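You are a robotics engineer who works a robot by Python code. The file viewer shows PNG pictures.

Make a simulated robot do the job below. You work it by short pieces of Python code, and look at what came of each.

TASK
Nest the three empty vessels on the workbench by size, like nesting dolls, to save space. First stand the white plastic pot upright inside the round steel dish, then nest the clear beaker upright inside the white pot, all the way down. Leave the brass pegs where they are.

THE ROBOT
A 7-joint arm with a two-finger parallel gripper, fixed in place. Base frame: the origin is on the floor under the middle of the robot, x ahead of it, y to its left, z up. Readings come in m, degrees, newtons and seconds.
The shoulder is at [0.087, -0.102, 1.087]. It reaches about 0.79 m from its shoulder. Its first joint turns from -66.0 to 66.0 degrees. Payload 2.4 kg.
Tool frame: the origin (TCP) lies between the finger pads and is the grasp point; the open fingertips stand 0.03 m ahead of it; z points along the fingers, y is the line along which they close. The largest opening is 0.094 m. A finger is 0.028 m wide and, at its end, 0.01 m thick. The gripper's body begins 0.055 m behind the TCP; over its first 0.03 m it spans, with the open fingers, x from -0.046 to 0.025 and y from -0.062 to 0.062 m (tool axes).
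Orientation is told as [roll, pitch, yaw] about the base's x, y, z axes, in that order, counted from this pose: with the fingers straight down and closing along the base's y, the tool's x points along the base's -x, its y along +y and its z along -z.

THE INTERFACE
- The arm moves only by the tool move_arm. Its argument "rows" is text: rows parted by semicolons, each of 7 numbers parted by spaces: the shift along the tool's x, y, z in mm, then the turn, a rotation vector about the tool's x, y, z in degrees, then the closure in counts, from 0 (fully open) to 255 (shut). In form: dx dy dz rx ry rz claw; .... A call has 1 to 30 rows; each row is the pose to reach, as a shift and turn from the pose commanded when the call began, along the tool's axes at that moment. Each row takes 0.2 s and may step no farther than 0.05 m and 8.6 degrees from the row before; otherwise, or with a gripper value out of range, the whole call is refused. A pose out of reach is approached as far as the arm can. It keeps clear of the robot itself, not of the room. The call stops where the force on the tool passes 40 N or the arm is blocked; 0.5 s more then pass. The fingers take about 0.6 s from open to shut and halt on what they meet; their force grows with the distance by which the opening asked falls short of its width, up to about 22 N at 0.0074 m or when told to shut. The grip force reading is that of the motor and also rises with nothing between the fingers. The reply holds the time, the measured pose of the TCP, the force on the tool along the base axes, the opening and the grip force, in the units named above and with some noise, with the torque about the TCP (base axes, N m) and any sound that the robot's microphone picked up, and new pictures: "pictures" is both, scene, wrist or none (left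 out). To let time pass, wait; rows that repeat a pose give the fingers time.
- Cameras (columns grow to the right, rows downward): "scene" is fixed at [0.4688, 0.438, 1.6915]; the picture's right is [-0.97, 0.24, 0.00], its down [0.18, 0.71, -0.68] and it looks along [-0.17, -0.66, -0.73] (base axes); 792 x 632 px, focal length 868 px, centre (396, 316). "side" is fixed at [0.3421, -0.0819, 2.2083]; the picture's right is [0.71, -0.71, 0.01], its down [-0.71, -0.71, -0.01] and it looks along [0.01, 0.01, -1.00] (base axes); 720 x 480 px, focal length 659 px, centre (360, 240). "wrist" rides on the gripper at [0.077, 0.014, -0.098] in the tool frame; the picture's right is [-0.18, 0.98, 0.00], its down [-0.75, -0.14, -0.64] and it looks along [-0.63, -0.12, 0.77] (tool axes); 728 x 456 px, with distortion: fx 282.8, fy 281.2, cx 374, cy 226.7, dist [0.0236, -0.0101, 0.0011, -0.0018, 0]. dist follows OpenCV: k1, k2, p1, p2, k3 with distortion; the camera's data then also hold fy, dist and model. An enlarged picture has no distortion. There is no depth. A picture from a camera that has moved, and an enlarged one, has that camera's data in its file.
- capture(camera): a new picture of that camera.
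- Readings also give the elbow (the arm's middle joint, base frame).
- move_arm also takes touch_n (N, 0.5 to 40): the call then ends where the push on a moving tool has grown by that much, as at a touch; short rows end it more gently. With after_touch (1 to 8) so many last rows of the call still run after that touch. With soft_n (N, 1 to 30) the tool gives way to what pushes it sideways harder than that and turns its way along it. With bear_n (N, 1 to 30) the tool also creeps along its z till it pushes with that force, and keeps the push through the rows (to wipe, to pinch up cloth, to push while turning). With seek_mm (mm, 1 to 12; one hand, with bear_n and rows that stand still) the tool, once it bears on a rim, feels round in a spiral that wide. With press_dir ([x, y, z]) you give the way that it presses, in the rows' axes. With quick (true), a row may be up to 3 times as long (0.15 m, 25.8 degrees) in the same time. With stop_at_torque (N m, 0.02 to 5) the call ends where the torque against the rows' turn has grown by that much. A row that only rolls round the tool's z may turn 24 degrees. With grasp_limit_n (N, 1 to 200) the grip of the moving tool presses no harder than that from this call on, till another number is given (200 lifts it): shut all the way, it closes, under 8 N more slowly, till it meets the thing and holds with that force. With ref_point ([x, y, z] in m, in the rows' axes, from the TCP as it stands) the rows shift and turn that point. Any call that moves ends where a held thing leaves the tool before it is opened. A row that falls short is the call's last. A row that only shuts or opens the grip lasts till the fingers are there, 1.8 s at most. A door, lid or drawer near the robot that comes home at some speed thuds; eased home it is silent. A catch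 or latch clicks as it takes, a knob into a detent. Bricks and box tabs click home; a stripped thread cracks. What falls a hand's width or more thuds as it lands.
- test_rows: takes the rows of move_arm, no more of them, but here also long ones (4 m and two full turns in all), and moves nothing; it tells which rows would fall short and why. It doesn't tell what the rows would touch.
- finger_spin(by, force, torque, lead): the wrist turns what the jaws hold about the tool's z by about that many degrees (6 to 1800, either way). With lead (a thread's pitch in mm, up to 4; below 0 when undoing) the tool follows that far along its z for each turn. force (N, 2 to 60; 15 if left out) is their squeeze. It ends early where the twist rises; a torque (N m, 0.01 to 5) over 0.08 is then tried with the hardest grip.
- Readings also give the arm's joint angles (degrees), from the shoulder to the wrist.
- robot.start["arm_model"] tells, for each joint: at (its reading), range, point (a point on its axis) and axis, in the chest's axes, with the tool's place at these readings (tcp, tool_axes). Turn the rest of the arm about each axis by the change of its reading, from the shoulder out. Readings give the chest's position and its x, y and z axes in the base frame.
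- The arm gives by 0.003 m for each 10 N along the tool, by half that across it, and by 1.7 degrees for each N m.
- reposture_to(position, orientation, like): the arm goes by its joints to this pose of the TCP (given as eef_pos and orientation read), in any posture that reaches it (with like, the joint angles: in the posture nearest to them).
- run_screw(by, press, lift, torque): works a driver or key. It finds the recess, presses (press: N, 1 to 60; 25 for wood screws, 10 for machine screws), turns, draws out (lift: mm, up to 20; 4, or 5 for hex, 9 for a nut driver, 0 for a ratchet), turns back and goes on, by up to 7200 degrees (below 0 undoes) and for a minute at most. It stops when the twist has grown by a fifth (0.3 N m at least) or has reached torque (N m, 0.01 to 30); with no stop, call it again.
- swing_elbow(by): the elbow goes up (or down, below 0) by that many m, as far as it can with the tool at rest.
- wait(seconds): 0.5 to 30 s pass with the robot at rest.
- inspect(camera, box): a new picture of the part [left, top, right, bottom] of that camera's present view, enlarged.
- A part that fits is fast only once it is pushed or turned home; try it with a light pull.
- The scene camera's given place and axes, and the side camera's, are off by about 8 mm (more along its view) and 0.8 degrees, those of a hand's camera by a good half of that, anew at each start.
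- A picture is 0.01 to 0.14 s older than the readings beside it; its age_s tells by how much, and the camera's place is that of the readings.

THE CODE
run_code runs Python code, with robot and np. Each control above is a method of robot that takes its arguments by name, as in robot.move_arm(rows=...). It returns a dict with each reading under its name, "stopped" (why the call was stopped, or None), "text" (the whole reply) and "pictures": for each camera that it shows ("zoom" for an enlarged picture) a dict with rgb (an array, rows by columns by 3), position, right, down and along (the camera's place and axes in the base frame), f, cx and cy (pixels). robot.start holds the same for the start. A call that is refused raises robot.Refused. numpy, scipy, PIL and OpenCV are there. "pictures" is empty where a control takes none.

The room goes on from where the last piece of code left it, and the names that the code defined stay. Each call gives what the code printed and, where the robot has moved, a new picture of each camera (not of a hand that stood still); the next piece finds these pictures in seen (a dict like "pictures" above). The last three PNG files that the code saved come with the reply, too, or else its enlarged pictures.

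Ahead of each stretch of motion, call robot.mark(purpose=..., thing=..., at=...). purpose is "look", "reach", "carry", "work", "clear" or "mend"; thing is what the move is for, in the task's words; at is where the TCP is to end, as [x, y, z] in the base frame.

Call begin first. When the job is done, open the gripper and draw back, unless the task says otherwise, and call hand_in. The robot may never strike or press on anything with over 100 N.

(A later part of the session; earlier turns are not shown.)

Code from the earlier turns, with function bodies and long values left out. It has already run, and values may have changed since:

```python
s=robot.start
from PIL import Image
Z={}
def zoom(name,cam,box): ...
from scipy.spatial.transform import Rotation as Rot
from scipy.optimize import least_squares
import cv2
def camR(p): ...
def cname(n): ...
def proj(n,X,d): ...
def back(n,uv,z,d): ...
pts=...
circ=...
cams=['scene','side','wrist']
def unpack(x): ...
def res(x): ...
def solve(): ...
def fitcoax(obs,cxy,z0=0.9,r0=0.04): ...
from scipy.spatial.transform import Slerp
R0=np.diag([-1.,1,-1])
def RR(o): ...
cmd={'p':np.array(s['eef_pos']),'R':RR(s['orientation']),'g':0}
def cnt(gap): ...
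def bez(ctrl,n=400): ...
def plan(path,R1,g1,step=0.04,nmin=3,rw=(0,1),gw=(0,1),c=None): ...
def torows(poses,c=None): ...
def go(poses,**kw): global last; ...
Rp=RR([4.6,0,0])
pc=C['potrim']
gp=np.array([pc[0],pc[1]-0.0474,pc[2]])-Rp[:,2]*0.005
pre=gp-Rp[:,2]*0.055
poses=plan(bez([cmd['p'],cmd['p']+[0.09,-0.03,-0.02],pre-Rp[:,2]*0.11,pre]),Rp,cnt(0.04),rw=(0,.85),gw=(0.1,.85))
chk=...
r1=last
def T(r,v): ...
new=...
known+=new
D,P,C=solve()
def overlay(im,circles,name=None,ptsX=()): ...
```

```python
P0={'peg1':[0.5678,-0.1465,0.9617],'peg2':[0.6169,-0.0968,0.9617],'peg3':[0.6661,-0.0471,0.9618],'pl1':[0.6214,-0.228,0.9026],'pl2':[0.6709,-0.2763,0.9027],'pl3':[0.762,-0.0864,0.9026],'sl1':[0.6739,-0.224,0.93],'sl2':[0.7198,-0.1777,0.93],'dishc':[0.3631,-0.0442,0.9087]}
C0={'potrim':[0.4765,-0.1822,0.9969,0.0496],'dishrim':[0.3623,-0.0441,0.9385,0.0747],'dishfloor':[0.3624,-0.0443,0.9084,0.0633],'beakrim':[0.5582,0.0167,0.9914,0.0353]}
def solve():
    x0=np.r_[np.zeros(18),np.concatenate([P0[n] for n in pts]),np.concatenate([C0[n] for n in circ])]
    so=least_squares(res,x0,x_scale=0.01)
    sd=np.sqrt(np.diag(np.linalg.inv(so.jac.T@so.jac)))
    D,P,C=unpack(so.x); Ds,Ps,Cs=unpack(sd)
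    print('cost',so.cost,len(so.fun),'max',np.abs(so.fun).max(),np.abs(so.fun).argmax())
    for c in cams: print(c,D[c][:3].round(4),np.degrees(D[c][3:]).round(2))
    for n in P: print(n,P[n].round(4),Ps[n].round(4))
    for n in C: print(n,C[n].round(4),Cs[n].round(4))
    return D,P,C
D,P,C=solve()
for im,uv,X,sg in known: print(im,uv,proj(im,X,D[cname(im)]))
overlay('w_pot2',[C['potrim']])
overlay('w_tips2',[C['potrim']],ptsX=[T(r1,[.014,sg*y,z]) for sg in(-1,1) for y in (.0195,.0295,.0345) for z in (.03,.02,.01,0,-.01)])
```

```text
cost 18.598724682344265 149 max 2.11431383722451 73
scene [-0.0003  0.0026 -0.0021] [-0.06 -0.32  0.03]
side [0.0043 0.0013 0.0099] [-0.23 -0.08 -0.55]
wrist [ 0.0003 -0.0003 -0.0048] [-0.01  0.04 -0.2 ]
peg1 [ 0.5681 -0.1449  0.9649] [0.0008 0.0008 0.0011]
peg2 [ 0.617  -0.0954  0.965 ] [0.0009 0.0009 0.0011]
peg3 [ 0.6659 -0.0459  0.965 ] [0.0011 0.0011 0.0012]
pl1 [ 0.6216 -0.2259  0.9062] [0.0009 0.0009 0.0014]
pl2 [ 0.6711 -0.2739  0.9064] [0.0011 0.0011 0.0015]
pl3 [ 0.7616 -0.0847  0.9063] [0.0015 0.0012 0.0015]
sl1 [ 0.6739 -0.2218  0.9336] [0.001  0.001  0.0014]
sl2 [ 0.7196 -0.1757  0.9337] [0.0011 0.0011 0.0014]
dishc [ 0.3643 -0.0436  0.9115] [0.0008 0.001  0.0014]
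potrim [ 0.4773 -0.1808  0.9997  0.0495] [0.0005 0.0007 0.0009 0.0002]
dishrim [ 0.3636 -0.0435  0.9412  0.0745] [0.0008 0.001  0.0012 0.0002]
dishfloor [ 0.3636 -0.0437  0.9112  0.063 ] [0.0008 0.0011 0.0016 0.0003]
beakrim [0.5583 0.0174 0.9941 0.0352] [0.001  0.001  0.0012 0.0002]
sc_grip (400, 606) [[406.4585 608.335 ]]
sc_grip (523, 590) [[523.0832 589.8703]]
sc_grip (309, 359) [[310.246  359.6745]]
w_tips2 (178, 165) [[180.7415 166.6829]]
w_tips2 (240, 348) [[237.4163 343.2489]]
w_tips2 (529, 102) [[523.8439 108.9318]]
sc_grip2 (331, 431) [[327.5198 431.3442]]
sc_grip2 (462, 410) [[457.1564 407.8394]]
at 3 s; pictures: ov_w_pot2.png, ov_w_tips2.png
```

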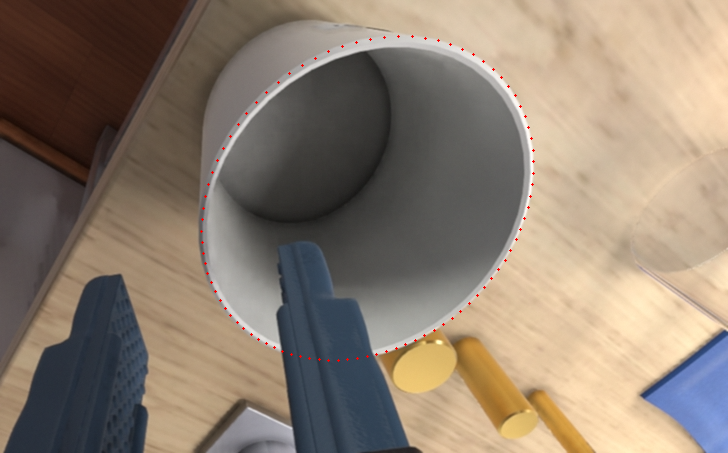

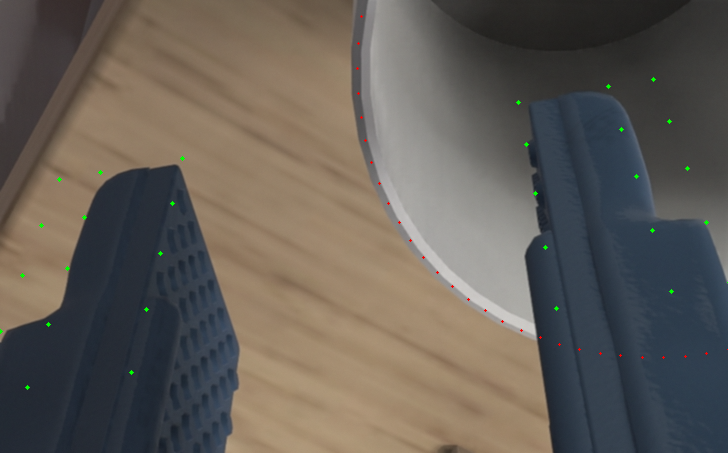

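```python
pc=C['potrim']
off=np.array(last['eef_pos'])-cmd['p']; print(off)
gp=np.array([pc[0],pc[1]-0.0472,pc[2]])-Rp[:,2]*0.005
tgt=gp-off*0.7
poses=plan(bez([cmd['p'],tgt]),Rp,cnt(0.024),step=0.02)
poses+= [(tgt,Rp,255)]*2
robot.mark(purpose='reach',thing='white plastic pot',at=gp.tolist())
r=go(poses); r2=r
print(gp)
zoom('w_pot3','wrist',[290,60,690,310])
zoom('sc_pot3','scene',[180,300,340,450])
```

```text
[ 0.001   0.0006 -0.0014]
t: 4.7
eef_pos: [0.4762, -0.2291, 1.0065]
orientation: [4.8, 0.2, 0.1]
wrist_force: [-0.5, 0.2, 0.0]
mean force: [0.0, -0.05, 0.24]
ft_torque: [-0.02, 0.01, -0.01]
finger_gap: 0.0046
grasp_force: 21.9
joint angles: [45.3, -23.8, 33.7, 94.3, 5.4, 54.1, -24.7]
elbow: [0.2674, -0.1635, 1.3486]
joints allow a turn about the tool's z of: [200.0, -150.0]
chest position: [-0.0005, -0.0006, 1.1204]
chest axes: [[1.0, 0.0, 0.0], [0.0, 1.0, 0.0], [0.0, 0.0, 1.0]]
stopped: None
[ 0.4773 -0.2284  1.0047]
w_pot3 {'position': array([ 0.4008, -0.2243,  1.105 ]), 'right': array([0.1854, 0.9793, 0.0811]), 'down': array([ 0.7557, -0.1949,  0.6253]), 'along': array([ 0.6282, -0.0547, -0.7761]), 'f': 512.2, 'cx': 154.8, 'cy': 302.4, 'age_s': 0.05} (453, 728, 3)
sc_pot3 {'position': array([0.4688, 0.438 , 1.6915]), 'right': array([-0.9698,  0.2441,  0.    ]), 'down': array([ 0.1779,  0.7067, -0.6848]), 'along': array([-0.1672, -0.6641, -0.7287]), 'f': 3658.0, 'cx': 969.0, 'cy': 67.4, 'age_s': 0.098} (632, 792, 3)
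at 5 s; pictures: scene, wrist, side, w_pot3.png, sc_pot3.png
```

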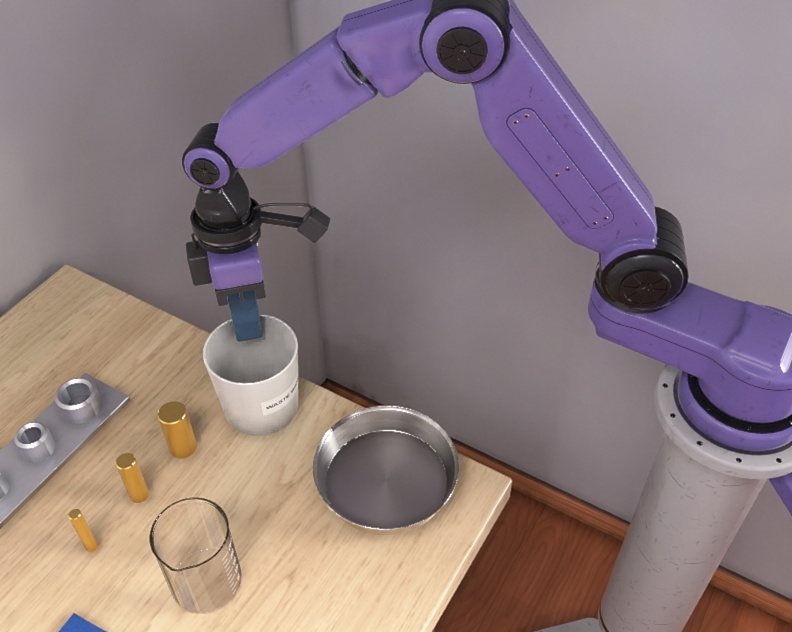

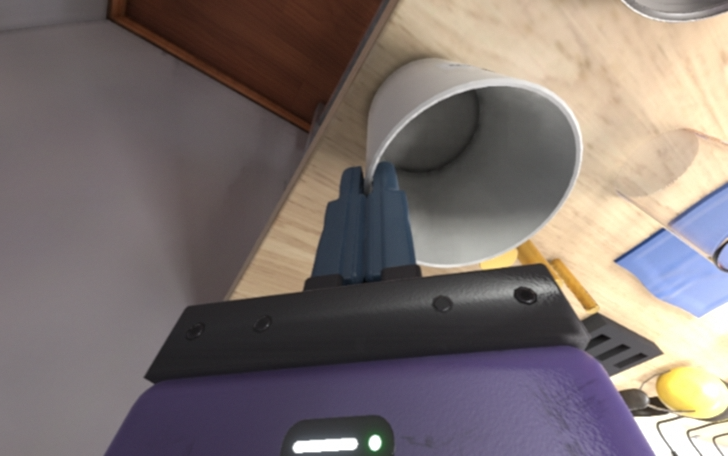

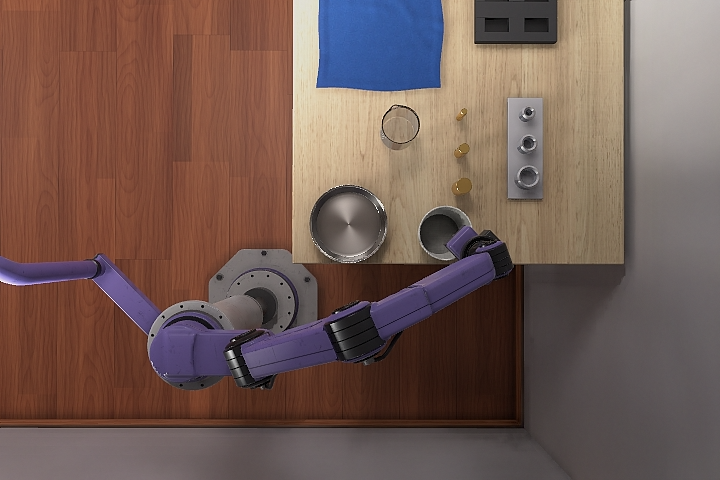

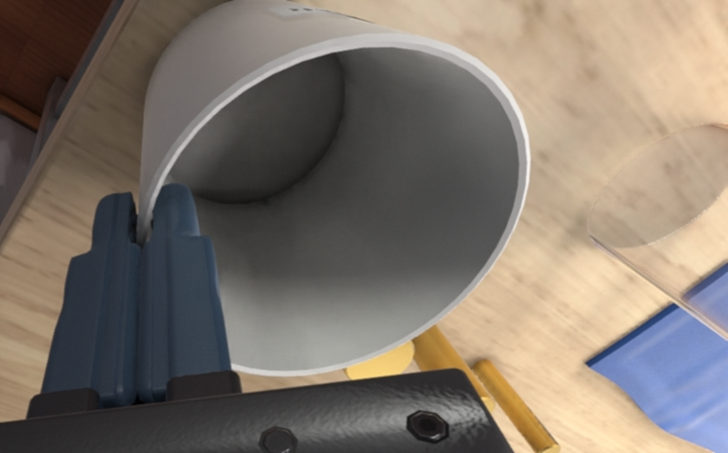

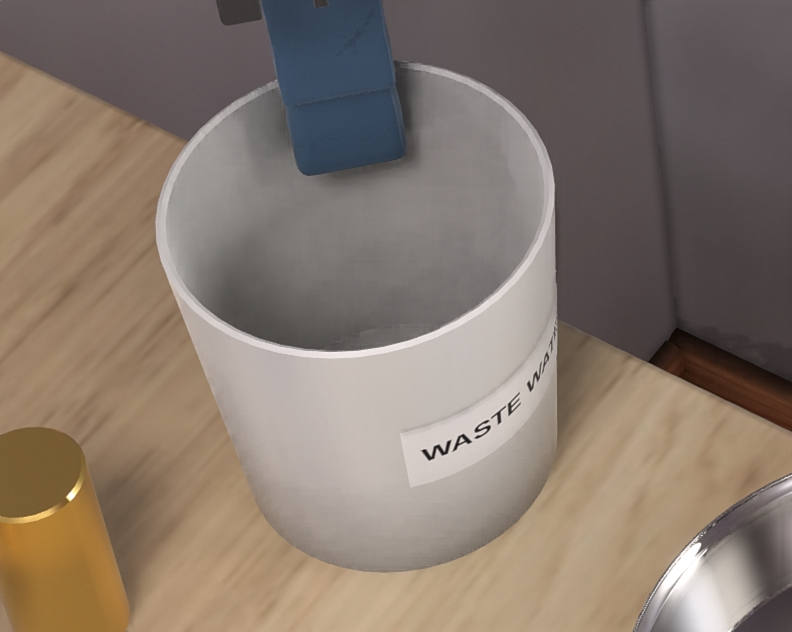

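```python
dc=np.array([0.3638,-0.0436])
rel=np.array(last['eef_pos'])-np.r_[pc[:2],0.900]   # TCP from pot bottom centre
place=np.r_[dc,0.9114]+rel
hover=place+[0,0,0.010]
p0=cmd['p']
path=bez([p0,p0+[0,0,0.10],p0+[-.01,.012,0.10],hover+[.005,-.006,0.075],hover+[0,0,0.085],hover])
b=path-rel; d=np.linalg.norm(b[:,:2]-dc,axis=1)
m=(d<0.125)&(d>0.018); print('min bottom z over rim',b[m,2].min(),b[:,2].max())
print('peg clearance',np.linalg.norm(b[:,:2]-P['peg1'][:2],axis=1).min()-0.015-0.0495)
poses=plan(path,Rp,255,step=0.028); print(len(poses))
print(robot.test_rows(rows=torows(poses))['text'])
assert b[m,2].min()>0.958
robot.mark(purpose='carry',thing='white plastic pot',at=place.tolist())
r=go(poses); r3=r
zoom('w_pot4','wrist',[290,60,690,310])
zoom('sc_pot4','scene',[270,350,500,545])
zoom('sd_pot4','side',[280,178,418,270])
```

```text
min bottom z over rim 0.9822441035295765 0.9940828660720346
peg clearance 0.03253082320905605
16
every row is in reach
t: 8.2
eef_pos: [0.3622, -0.0909, 1.0283]
orientation: [4.7, 0.1, 0.2]
wrist_force: [-0.1, 0.5, 0.4]
ft_torque: [-0.01, 0.01, 0.0]
finger_gap: 0.0042
grasp_force: 22.0
joint angles: [41.1, -36.8, 6.7, 130.3, 6.8, 43.6, -9.3]
elbow: [0.1596, -0.091, 1.4049]
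joints allow a turn about the tool's z of: [200.0, -170.0]
chest position: [-0.0005, -0.0006, 1.1204]
chest axes: [[1.0, 0.0, 0.0], [0.0, 1.0, 0.0], [0.0, 0.0, 1.0]]
stopped: None
w_pot4 {'position': array([ 0.2862, -0.0854,  1.1277]), 'right': array([0.1828, 0.98  , 0.079 ]), 'down': array([ 0.7542, -0.1914,  0.6281]), 'along': array([ 0.6307, -0.0553, -0.7741]), 'f': 512.2, 'cx': 154.8, 'cy': 302.4, 'age_s': 0.031} (453, 728, 3)
sc_pot4 {'position': array([0.4688, 0.438 , 1.6915]), 'right': array([-0.9698,  0.2441,  0.    ]), 'down': array([ 0.1779,  0.7067, -0.6848]), 'along': array([-0.1672, -0.6641, -0.7287]), 'f': 2813.9, 'cx': 431.7, 'cy': -110.2, 'age_s': 0.079} (632, 792, 3)
sd_pot4 {'position': array([ 0.3421, -0.0819,  2.2083]), 'right': array([ 0.7071, -0.7071,  0.0061]), 'down': array([-0.707 , -0.7071, -0.0141]), 'along': array([ 0.0143,  0.0057, -0.9999]), 'f': 3440.3, 'cx': 417.4, 'cy': 323.5, 'age_s': 0.112} (480, 720, 3)
at 8 s; pictures: scene, wrist, side, w_pot4.png, sc_pot4.png, sd_pot4.png
```

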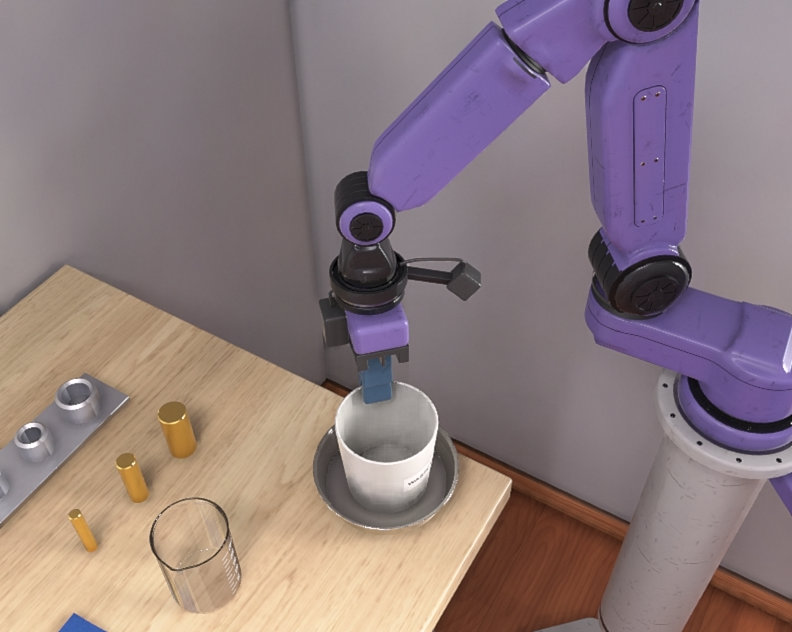

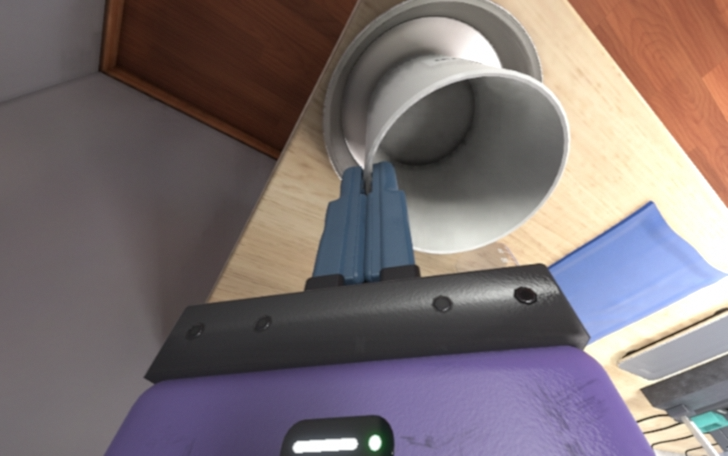

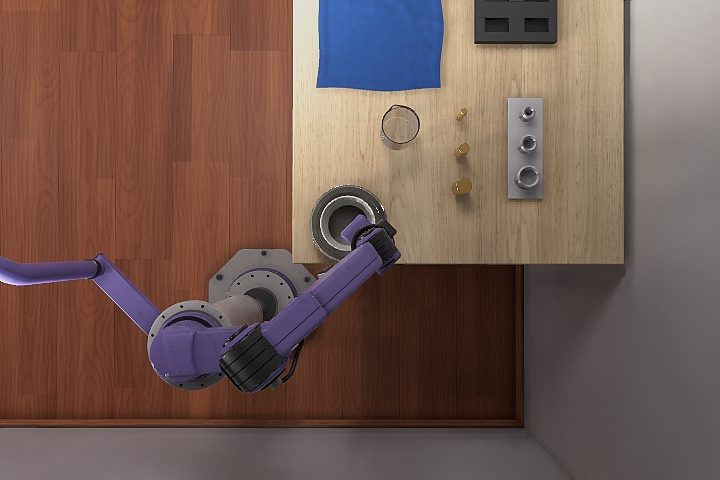

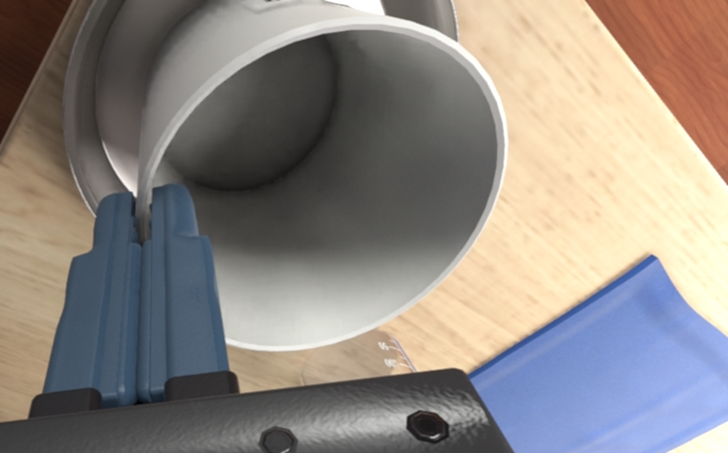

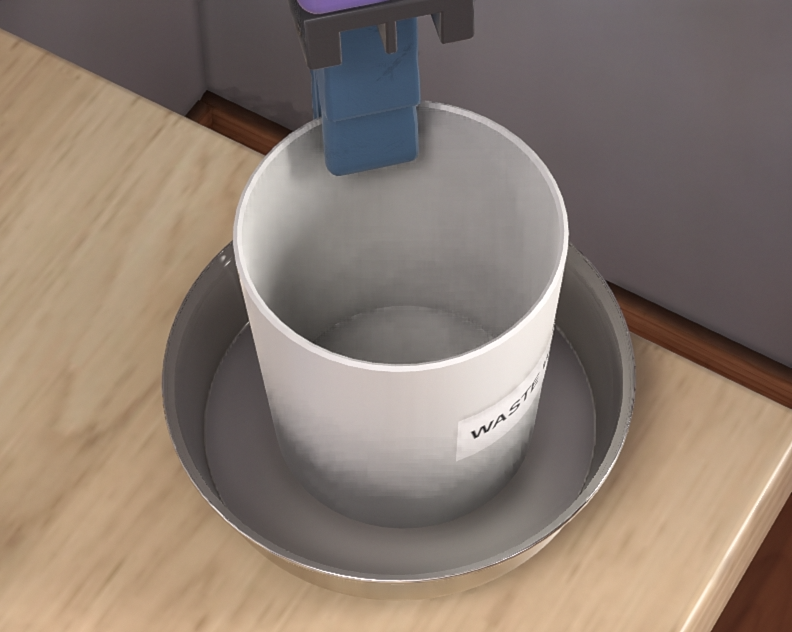

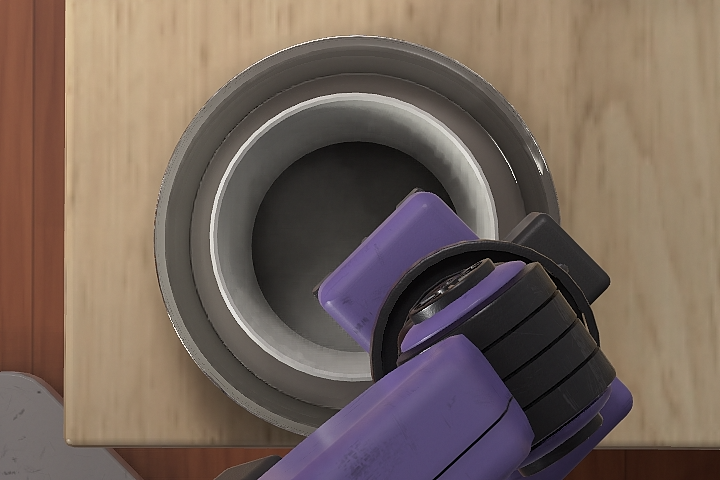

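```python
def rays(n,uv):
    d=D[cname(n)]; p=Z[n]; R=camR(p); c=np.array(p['position'])+R@d[:3]; R=R@Rot.from_rotvec(d[3:]).as_matrix()
    uv=np.atleast_2d(uv).astype(float)
    return c,np.c_[(uv[:,0]-p['cx'])/p['f'],(uv[:,1]-p['cy'])/p['f'],np.ones(len(uv))]@R.T
def fitpose(obs,x0):
    # obs: (image, height along axis from the rim, radius, pixels); x = rim centre, tilt about x,y (deg)
    def f(x):
        a=Rot.from_rotvec(np.radians([x[3],x[4],0])).apply([0,0,1]); r=[]
        for im,h,rad,uv in obs:
            c,dr=rays(im,uv); cc=x[:3]+a*h
            X=c+dr*(((cc-c)@a)/(dr@a))[:,None]
            r+=list((np.linalg.norm(X-cc,axis=1)-rad)*1000)
        return np.array(r)
    so=least_squares(f,x0,x_scale=[.001]*3+[1,1]); print(so.x,'res',so.fun.round(1)); return so.x
obs=[('w_pot4',0,.0495,[(508,150),(475,58),(460,261),(400,312),(280,351)]),
('sc_pot4',0,.0495,[(233,238),(568,232),(400,371),(480,118),(270,152)]),
('sd_pot4',0,.0495,[(209,238),(355,93),(252,136),(455,135),(252,339)]),
('sd_pot4',-.0973,.0394,[(252,245),(358,141)]),
('w_pot4',-.0973,.0394,[(338,75),(230,190)]),
('sc_pot4',-.0973,.0394,[(410,306)]),
('sc_pot4',-.1,.0416,[(405,528)])]
xp=fitpose(obs,[.363,-.043,1.02,0,0])
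ax=Rot.from_rotvec(np.radians([xp[3],xp[4],0])).apply([0,0,1]); print('bottom',xp[:3]-0.1*ax)
```

```text
[ 0.362  -0.0448  1.0128 -0.1593  0.055 ] res [-0.  -0.3 -0.2 -0.6  0.   0.3  0.1 -0.3 -0.8  0.2  0.5  0.2  0.   0.
  0.2  0.1  0.1  0.9  0.4  0.8 -0.2]
bottom [ 0.3619 -0.0451  0.9128]
at 8 s; pictures: none, as the robot has not moved
```

```python
a=r3['pictures']; print(list(a))
p0=cmd['p'].copy()
poses=[(p0+[0,0,-0.001*i],Rp,255) for i in range(1,7)]
robot.mark(purpose='carry',thing='white plastic pot',at=(p0+[0,0,-.002]).tolist())
r=go(poses,touch_n=2.5); r4=r
zoom('w_pot5','wrist',[290,60,690,310])
zoom('sc_pot5','scene',[270,350,500,545])
zoom('w_tips5','wrist',[310,140,430,215])
```

```text
[]
t: 9.7
eef_pos: [0.3618, -0.0915, 1.0261]
orientation: [4.7, 0.0, 0.1]
wrist_force: [0.3, 0.2, 0.6]
ft_torque: [-0.01, 0.0, -0.01]
finger_gap: 0.0042
grasp_force: 22.1
joint angles: [41.1, -36.7, 7.2, 130.7, 6.9, 42.7, -9.6]
elbow: [0.1626, -0.094, 1.4052]
joints allow a turn about the tool's z of: [200.0, -170.0]
chest position: [-0.0005, -0.0006, 1.1204]
chest axes: [[1.0, 0.0, 0.0], [0.0, 1.0, 0.0], [0.0, 0.0, 1.0]]
stopped in row 5: the force on the tool changed by as much as was asked; the commanded pose now lies on the row's line, as far along as the tool got
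stopped: stopped in row 5: the force on the tool changed by as much as was asked; the commanded pose now lies on the row's line, as far along as the tool got
w_pot5 {'position': array([ 0.2859, -0.086 ,  1.1253]), 'right': array([0.1843, 0.9797, 0.079 ]), 'down': array([ 0.7552, -0.1926,  0.6266]), 'along': array([ 0.629 , -0.0558, -0.7754]), 'f': 512.2, 'cx': 154.8, 'cy': 302.4, 'age_s': 0.033} (453, 728, 3)
sc_pot5 {'position': array([0.4688, 0.438 , 1.6915]), 'right': array([-0.9698,  0.2441,  0.    ]), 'down': array([ 0.1779,  0.7067, -0.6848]), 'along': array([-0.1672, -0.6641, -0.7287]), 'f': 2813.9, 'cx': 431.7, 'cy': -110.2, 'age_s': 0.081} (632, 792, 3)
w_tips5 {'position': array([ 0.2859, -0.086 ,  1.1253]), 'right': array([0.1843, 0.9797, 0.079 ]), 'down': array([ 0.7552, -0.1926,  0.6266]), 'along': array([ 0.629 , -0.0558, -0.7754]), 'f': 1703.1, 'cx': 387.4, 'cy': 524.3, 'age_s': 0.033} (453, 728, 3)
at 10 s; pictures: scene, wrist, side, w_pot5.png, sc_pot5.png, w_tips5.png
```

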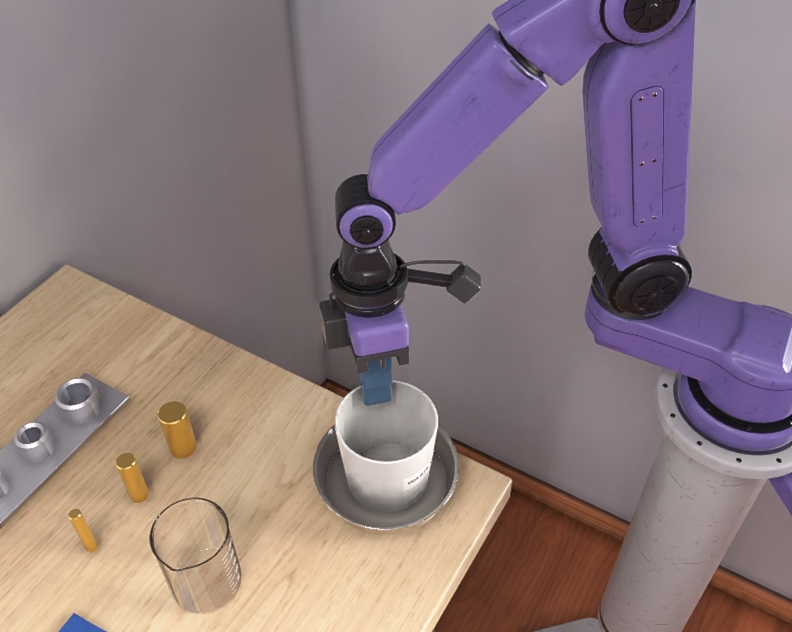

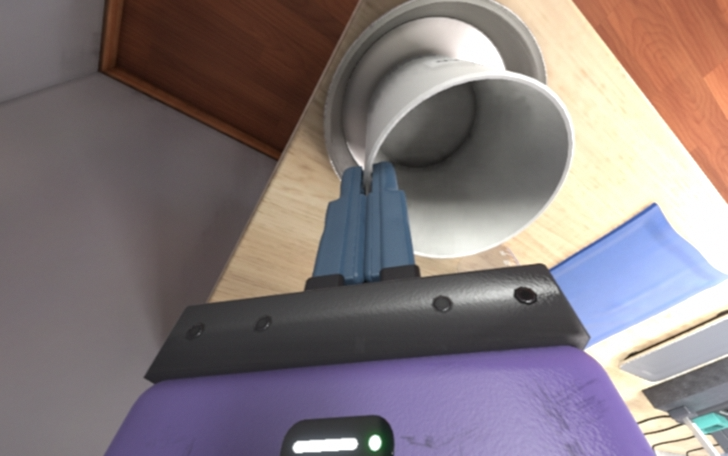

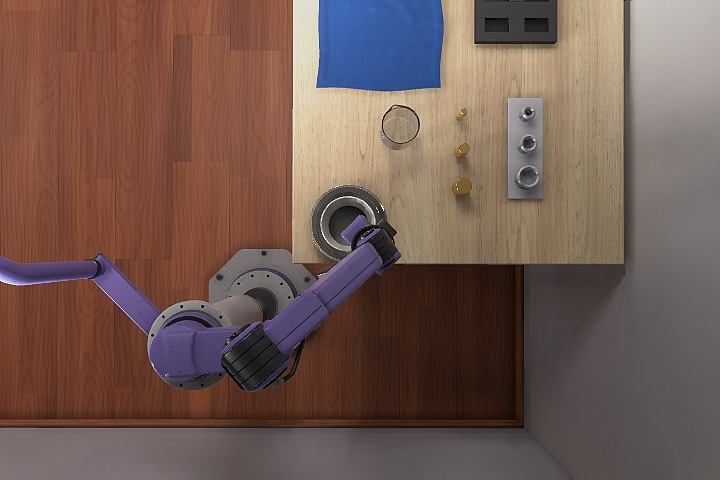

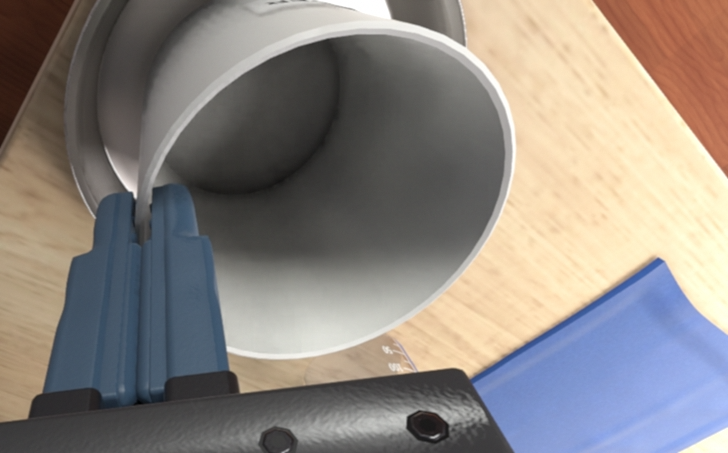

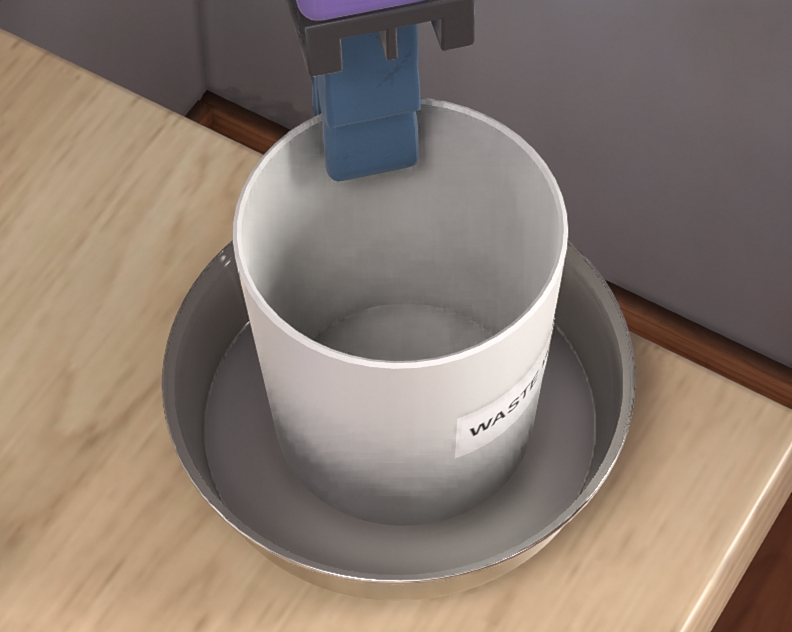

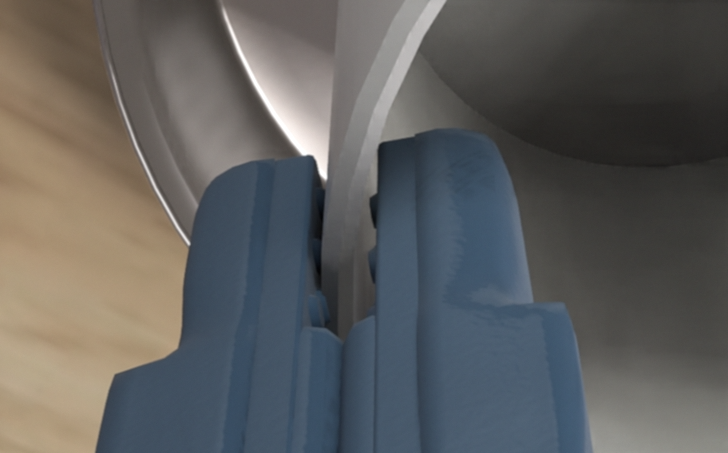

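```python
cmd.update(p=np.array([p0[0],p0[1],r4['eef_pos'][2]]),R=Rp,g=255)
p0=cmd['p'].copy(); g=cnt(0.015)
up=p0-Rp[:,2]*0.036
poses=[(p0,Rp,g)]*2
c2=dict(cmd,g=g)
poses+=plan(bez([p0,up]),Rp,g,step=0.018,c=c2)
robot.mark(purpose='clear',thing='white plastic pot',at=up.tolist())
r=go(poses); r5=r
zoom('w_pot6','wrist',[270,20,630,245])
zoom('sc_pot6','scene',[270,350,500,545])
zoom('sd_pot6','side',[280,178,418,270])
```

```text
t: 11.4
eef_pos: [0.3638, -0.0956, 1.0618]
orientation: [4.7, 0.0, 0.1]
wrist_force: [0.3, -0.2, -0.5]
ft_torque: [-0.02, 0.01, -0.02]
finger_gap: 0.0153
grasp_force: 0.0
joint angles: [41.0, -36.0, 2.3, 127.1, 6.0, 51.2, -8.8]
elbow: [0.1415, -0.0904, 1.4099]
joints allow a turn about the tool's z of: [200.0, -170.0]
chest position: [-0.0005, -0.0006, 1.1204]
chest axes: [[1.0, 0.0, 0.0], [0.0, 1.0, 0.0], [0.0, 0.0, 1.0]]
stopped: None
w_pot6 {'position': array([ 0.2861, -0.0883,  1.1611]), 'right': array([0.1854, 0.9793, 0.0812]), 'down': array([ 0.7544, -0.1948,  0.6269]), 'along': array([ 0.6297, -0.055 , -0.7749]), 'f': 570.2, 'cx': 211.7, 'cy': 416.3, 'age_s': 0.057} (453, 728, 3)
sc_pot6 {'position': array([0.4688, 0.438 , 1.6915]), 'right': array([-0.9698,  0.2441,  0.    ]), 'down': array([ 0.1779,  0.7067, -0.6848]), 'along': array([-0.1672, -0.6641, -0.7287]), 'f': 2813.9, 'cx': 431.7, 'cy': -110.2, 'age_s': 0.071} (632, 792, 3)
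sd_pot6 {'position': array([ 0.3421, -0.0819,  2.2083]), 'right': array([ 0.7071, -0.7071,  0.0061]), 'down': array([-0.707 , -0.7071, -0.0141]), 'along': array([ 0.0143,  0.0057, -0.9999]), 'f': 3440.3, 'cx': 417.4, 'cy': 323.5, 'age_s': 0.105} (480, 720, 3)
at 11 s; pictures: scene, wrist, side, w_pot6.png, sc_pot6.png, sd_pot6.png
```

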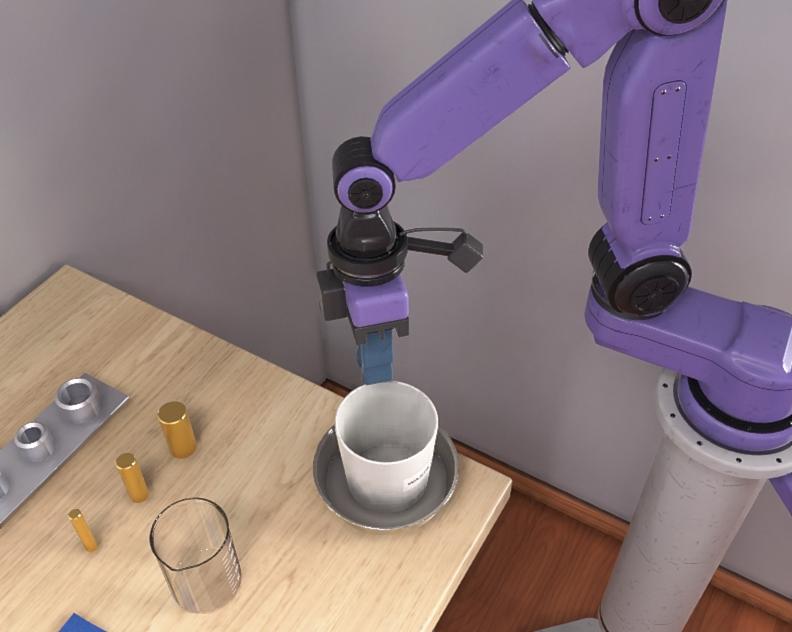

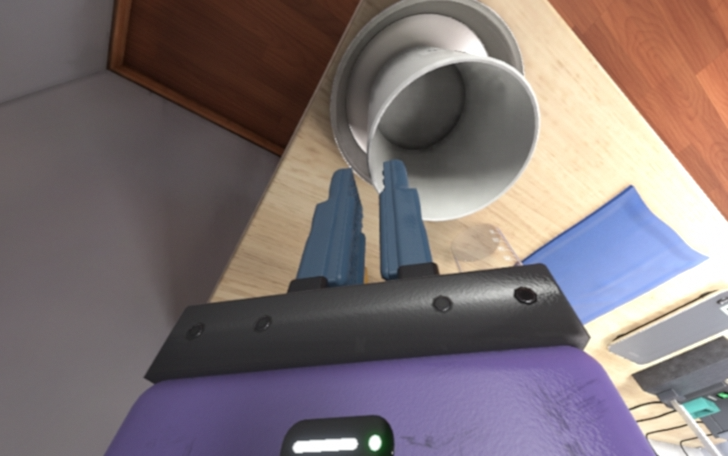

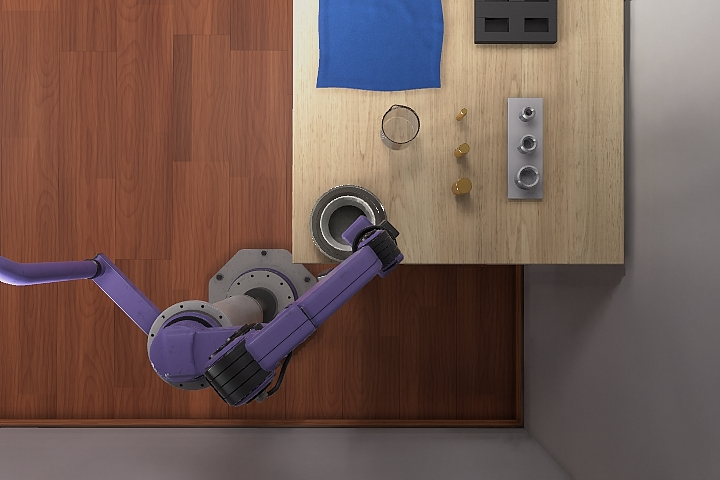

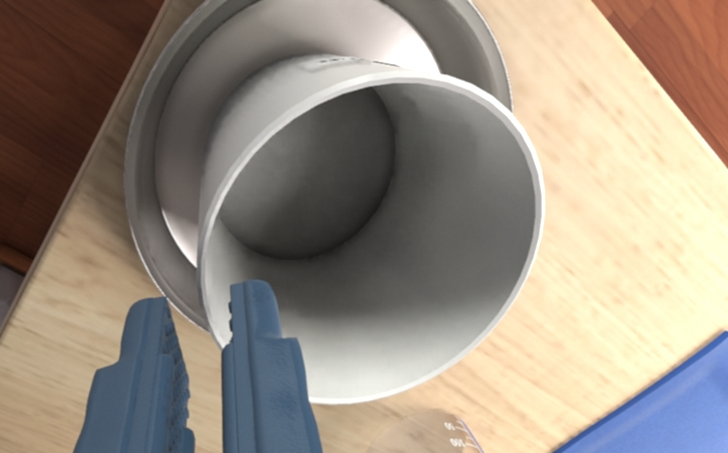

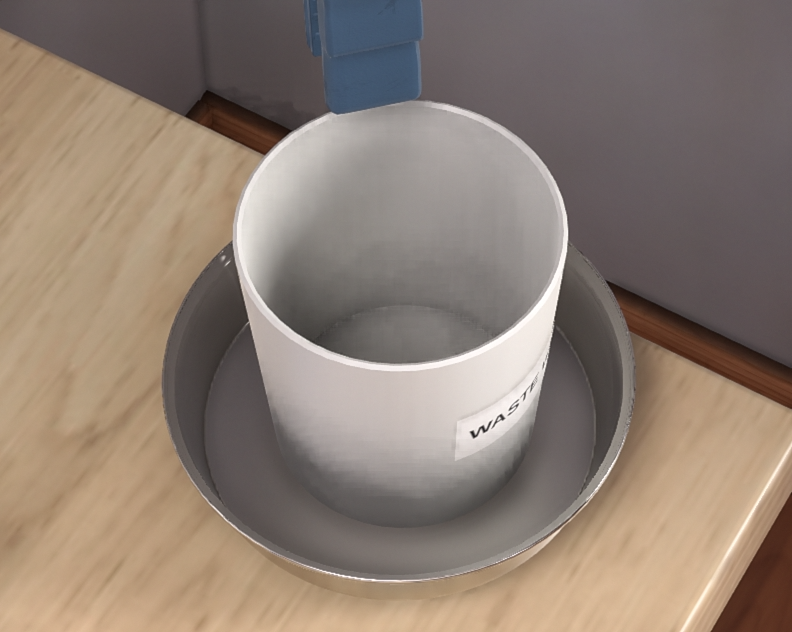

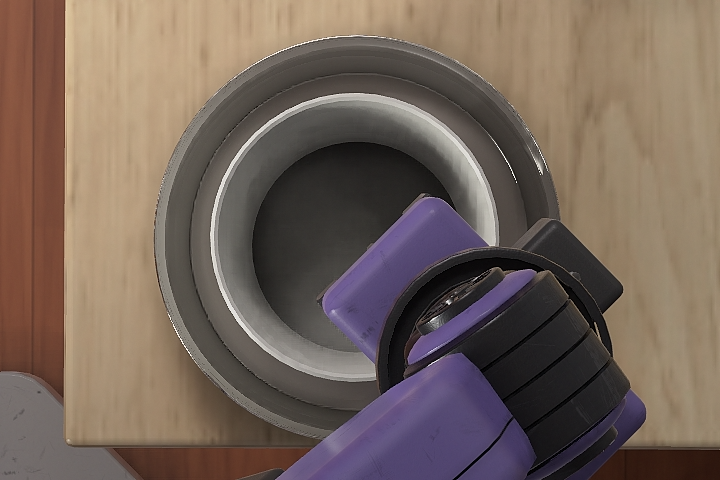

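```python
obs=[('w_pot6',0,.0495,[(545,205),(410,70),(510,112),(490,335),(345,404),(420,385)]),
('sc_pot6',0,.0495,[(233,238),(568,232),(400,370.5),(480,117.5),(270,151.5)]),
('sd_pot6',0,.0495,[(209.5,238),(355,93.5),(252.5,136),(455.5,135),(252.5,339)]),
('sd_pot6',-.0973,.0394,[(252.5,245),(358,141.5)]),
('w_pot6',-.0973,.0394,[(396,145),(290,259)]),
('sc_pot6',-.1,.0416,[(405,527)])]
xp=fitpose(obs,[.363,-.043,1.02,0,0])
bc=C['beakrim']; Rb=RR([0,0,30])
gb=np.array([bc[0],bc[1],bc[2]-0.026])
hov=np.array([bc[0],bc[1],bc[2]+0.042])
p0=cmd['p']
path=bez([p0,p0+[0.01,0.005,0.035],hov+[-.03,-.017,0.06],hov+[0,0,0.05],hov])
poses=plan(path,Rb,cmd['g'],step=0.036,rw=(0,.9)); print(len(poses))
print(robot.test_rows(rows=torows(poses+[(gb,Rb,200),(gb+[0,0,.15],Rb,200),(np.array([.362,-.045,1.115]),Rb,200),(np.array([.362,-.045,.975]),Rb,200)]))['text'])
```

```text
[ 0.3623 -0.0443  1.0144  0.0594 -0.0296] res [-0.  -0.3 -0.3  0.7 -0.1  0.3  0.   0.2  0.2 -1.1 -0.3  0.1 -0.6 -0.6
 -0.3  0.3 -0.4 -1.   0.7  0.1 -0.4]
11
every row is in reach
at 11 s; pictures: scene, wrist, side
```

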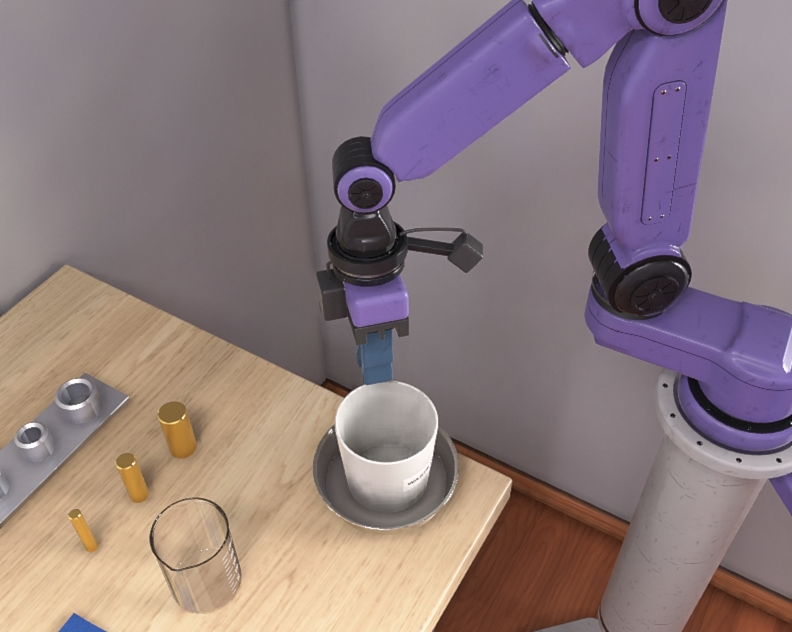

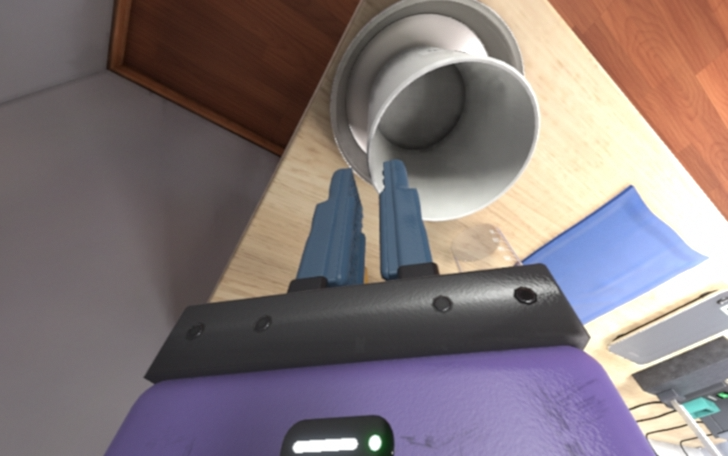

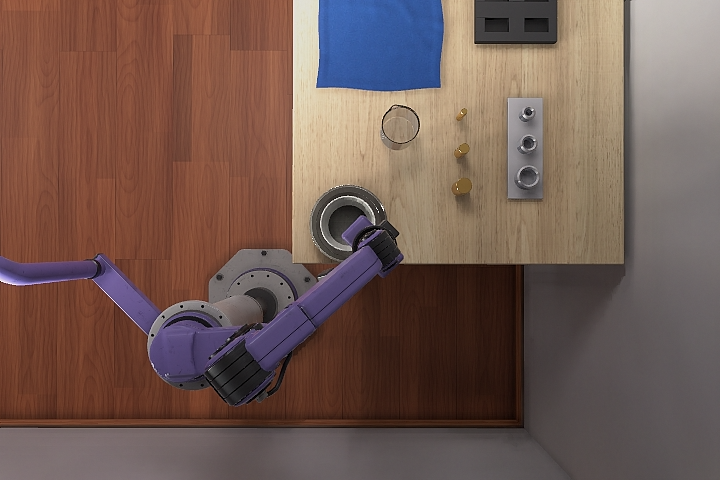

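```python
robot.mark(purpose='reach',thing='clear beaker',at=gb.tolist())
r=go(poses); r6=r
print(cmd['p'])
zoom('w_b1','wrist',[230,70,520,252])
zoom('sc_b1','scene',[90,450,310,625])
overlay('w_b1',[C['beakrim'],[bc[0],bc[1],.902,.0345]])
```

```text
t: 14.0
eef_pos: [0.5597, 0.015, 1.0346]
orientation: [0.2, 0.0, 30.1]
wrist_force: [-0.2, 0.6, 0.5]
ft_torque: [-0.02, 0.01, -0.01]
finger_gap: 0.0153
grasp_force: 0.1
joint angles: [22.9, -31.7, 36.2, 82.8, 0.2, 61.2, -21.3]
elbow: [0.3139, -0.021, 1.3394]
joints allow a turn about the tool's z of: [200.0, -150.0]
chest position: [-0.0005, -0.0006, 1.1204]
chest axes: [[1.0, 0.0, 0.0], [0.0, 1.0, 0.0], [0.0, 0.0, 1.0]]
stopped: None
[0.5583 0.0174 1.0361]
w_b1 {'position': array([ 0.4846, -0.011 ,  1.1315]), 'right': array([-0.3333,  0.9429,  0.0026]), 'down': array([0.7233, 0.2539, 0.6421]), 'along': array([ 0.6047,  0.2159, -0.7667]), 'f': 703.1, 'cx': 360.4, 'cy': 390.0, 'age_s': 0.037} (453, 728, 3)
sc_b1 {'position': array([0.4688, 0.438 , 1.6915]), 'right': array([-0.9698,  0.2441,  0.    ]), 'down': array([ 0.1779,  0.7067, -0.6848]), 'along': array([-0.1672, -0.6641, -0.7287]), 'f': 3125.5, 'cx': 1101.6, 'cy': -481.4, 'age_s': 0.052} (632, 792, 3)
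at 14 s; pictures: scene, wrist, side, w_b1.png, sc_b1.png, ov_w_b1.png
```

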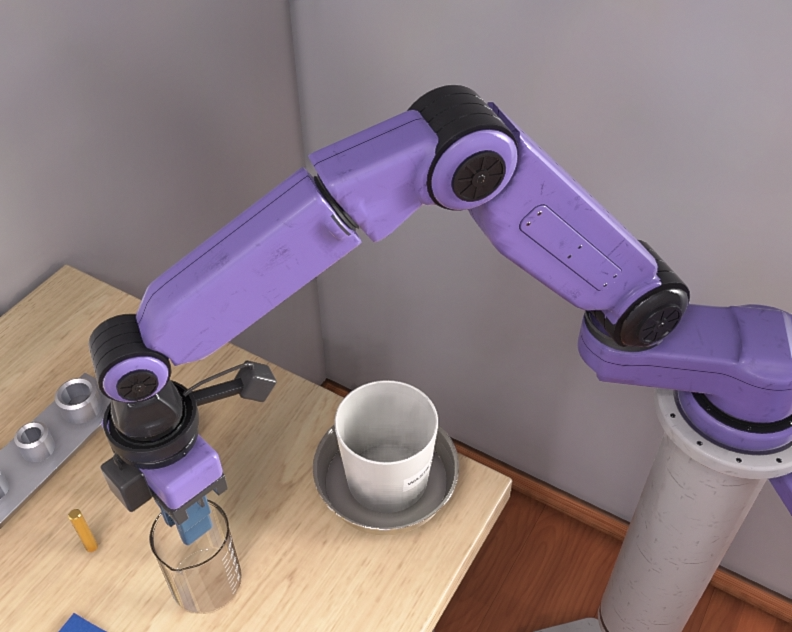

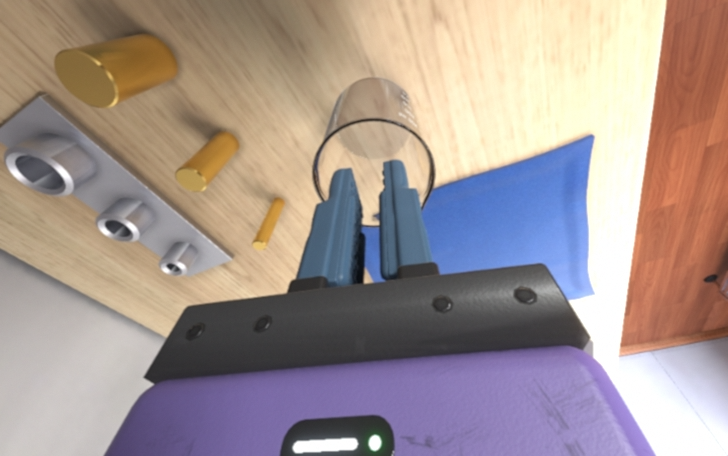

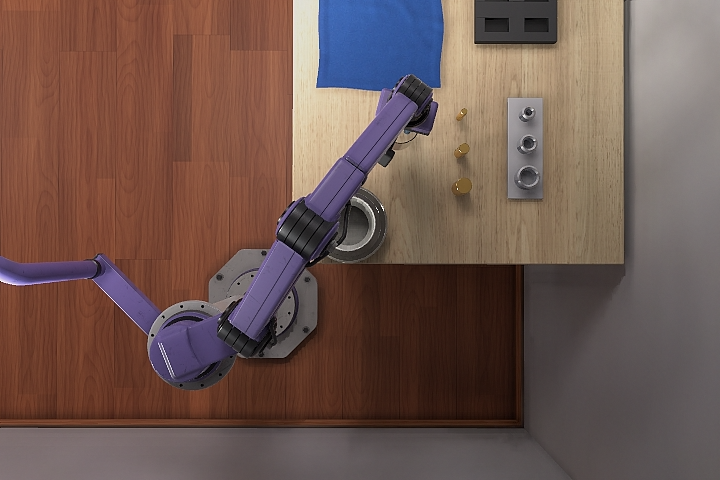

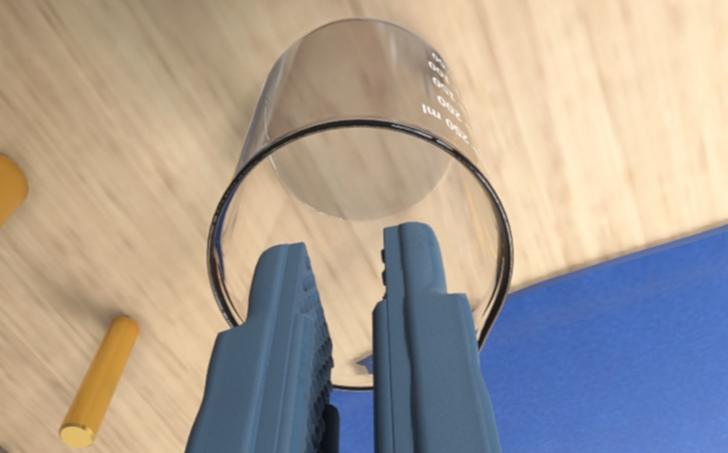

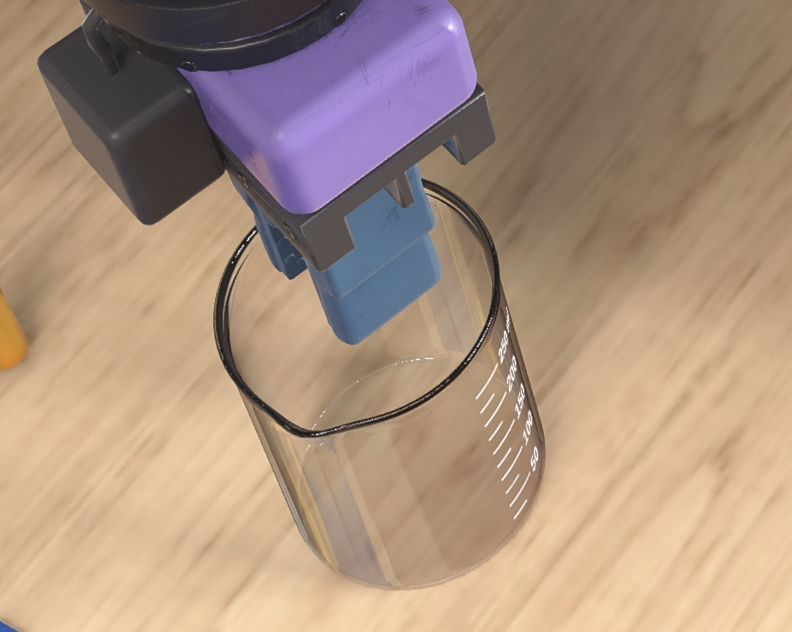

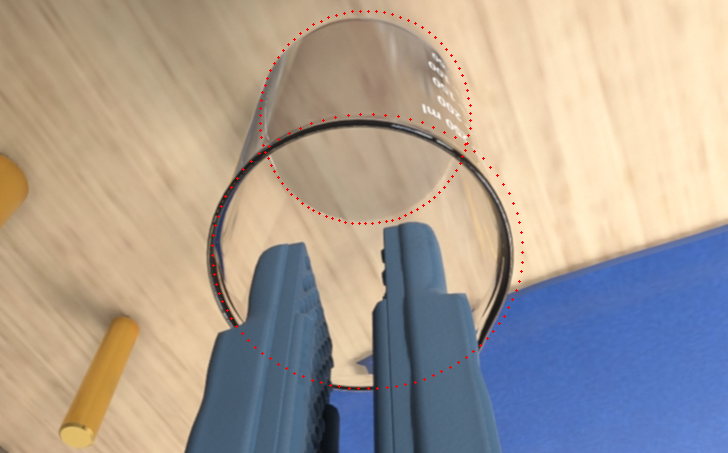

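```python
def fitcirc(im,uv,rad,x0):
    def f(x):
        b=back(im,np.array(uv),x[2],D[cname(im)])
        return (np.linalg.norm(b[:,:2]-x[:2],axis=1)-rad)*1000
    so=least_squares(f,x0,x_scale=.001); print(im,so.x,so.fun.round(2)); return so.x
def tcp_from_cam(im,R): return np.array(Z[im]['position'])-R@np.array([0.077,0.014,-0.098])
xb=fitcirc('w_b1',[(206,260),(360,119),(514,255),(355,391),(260,150),(470,160)],.0352,bc[:3])
Rm=RR(r6['orientation']); tc=tcp_from_cam('w_b1',Rm); print(tc,xb-tc,Rm.T@(xb-tc))
for im,rr in [('w_pot',s),('w_pot2',r1),('w_pot3',r2),('w_pot4',r3),('w_pot5',r4),('w_pot6',r5),('w_b1',r6)]:
    print(im,tcp_from_cam(im,RR(rr['orientation']))-rr['eef_pos'])
for sx in(-1,1): print(proj('sc_b1',T(r6,[.014*sx,.0177,.03]),D['scene']))
print(back('sc_b1',[(348,348),(444,276)],1.0046,D['scene']).mean(0)-Rm[:,1]*.0177)
```

```text
w_b1 [0.56   0.0162 0.9937] [-0.13 -0.03 -0.01  0.05  0.16 -0.04]
[0.5581 0.0158 1.0335] [ 0.0019  0.0004 -0.0398] [-0.0019 -0.0007  0.0398]
w_pot [ 0.     -0.0013  0.0009]
w_pot2 [-0.0006  0.0012  0.0008]
w_pot3 [ 0.0013 -0.0008 -0.0006]
w_pot4 [ 0.0008 -0.0002  0.0004]
w_pot5 [ 0.0011 -0.0003  0.0004]
w_pot6 [-0.0007  0.0015  0.0005]
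w_b1 [-0.0016  0.0008 -0.0011]
[[337.7598 350.3704]]
[[432.9336 277.954 ]]
[0.5571 0.0151 1.0045]
at 14 s; pictures: none, as the robot has not moved
```

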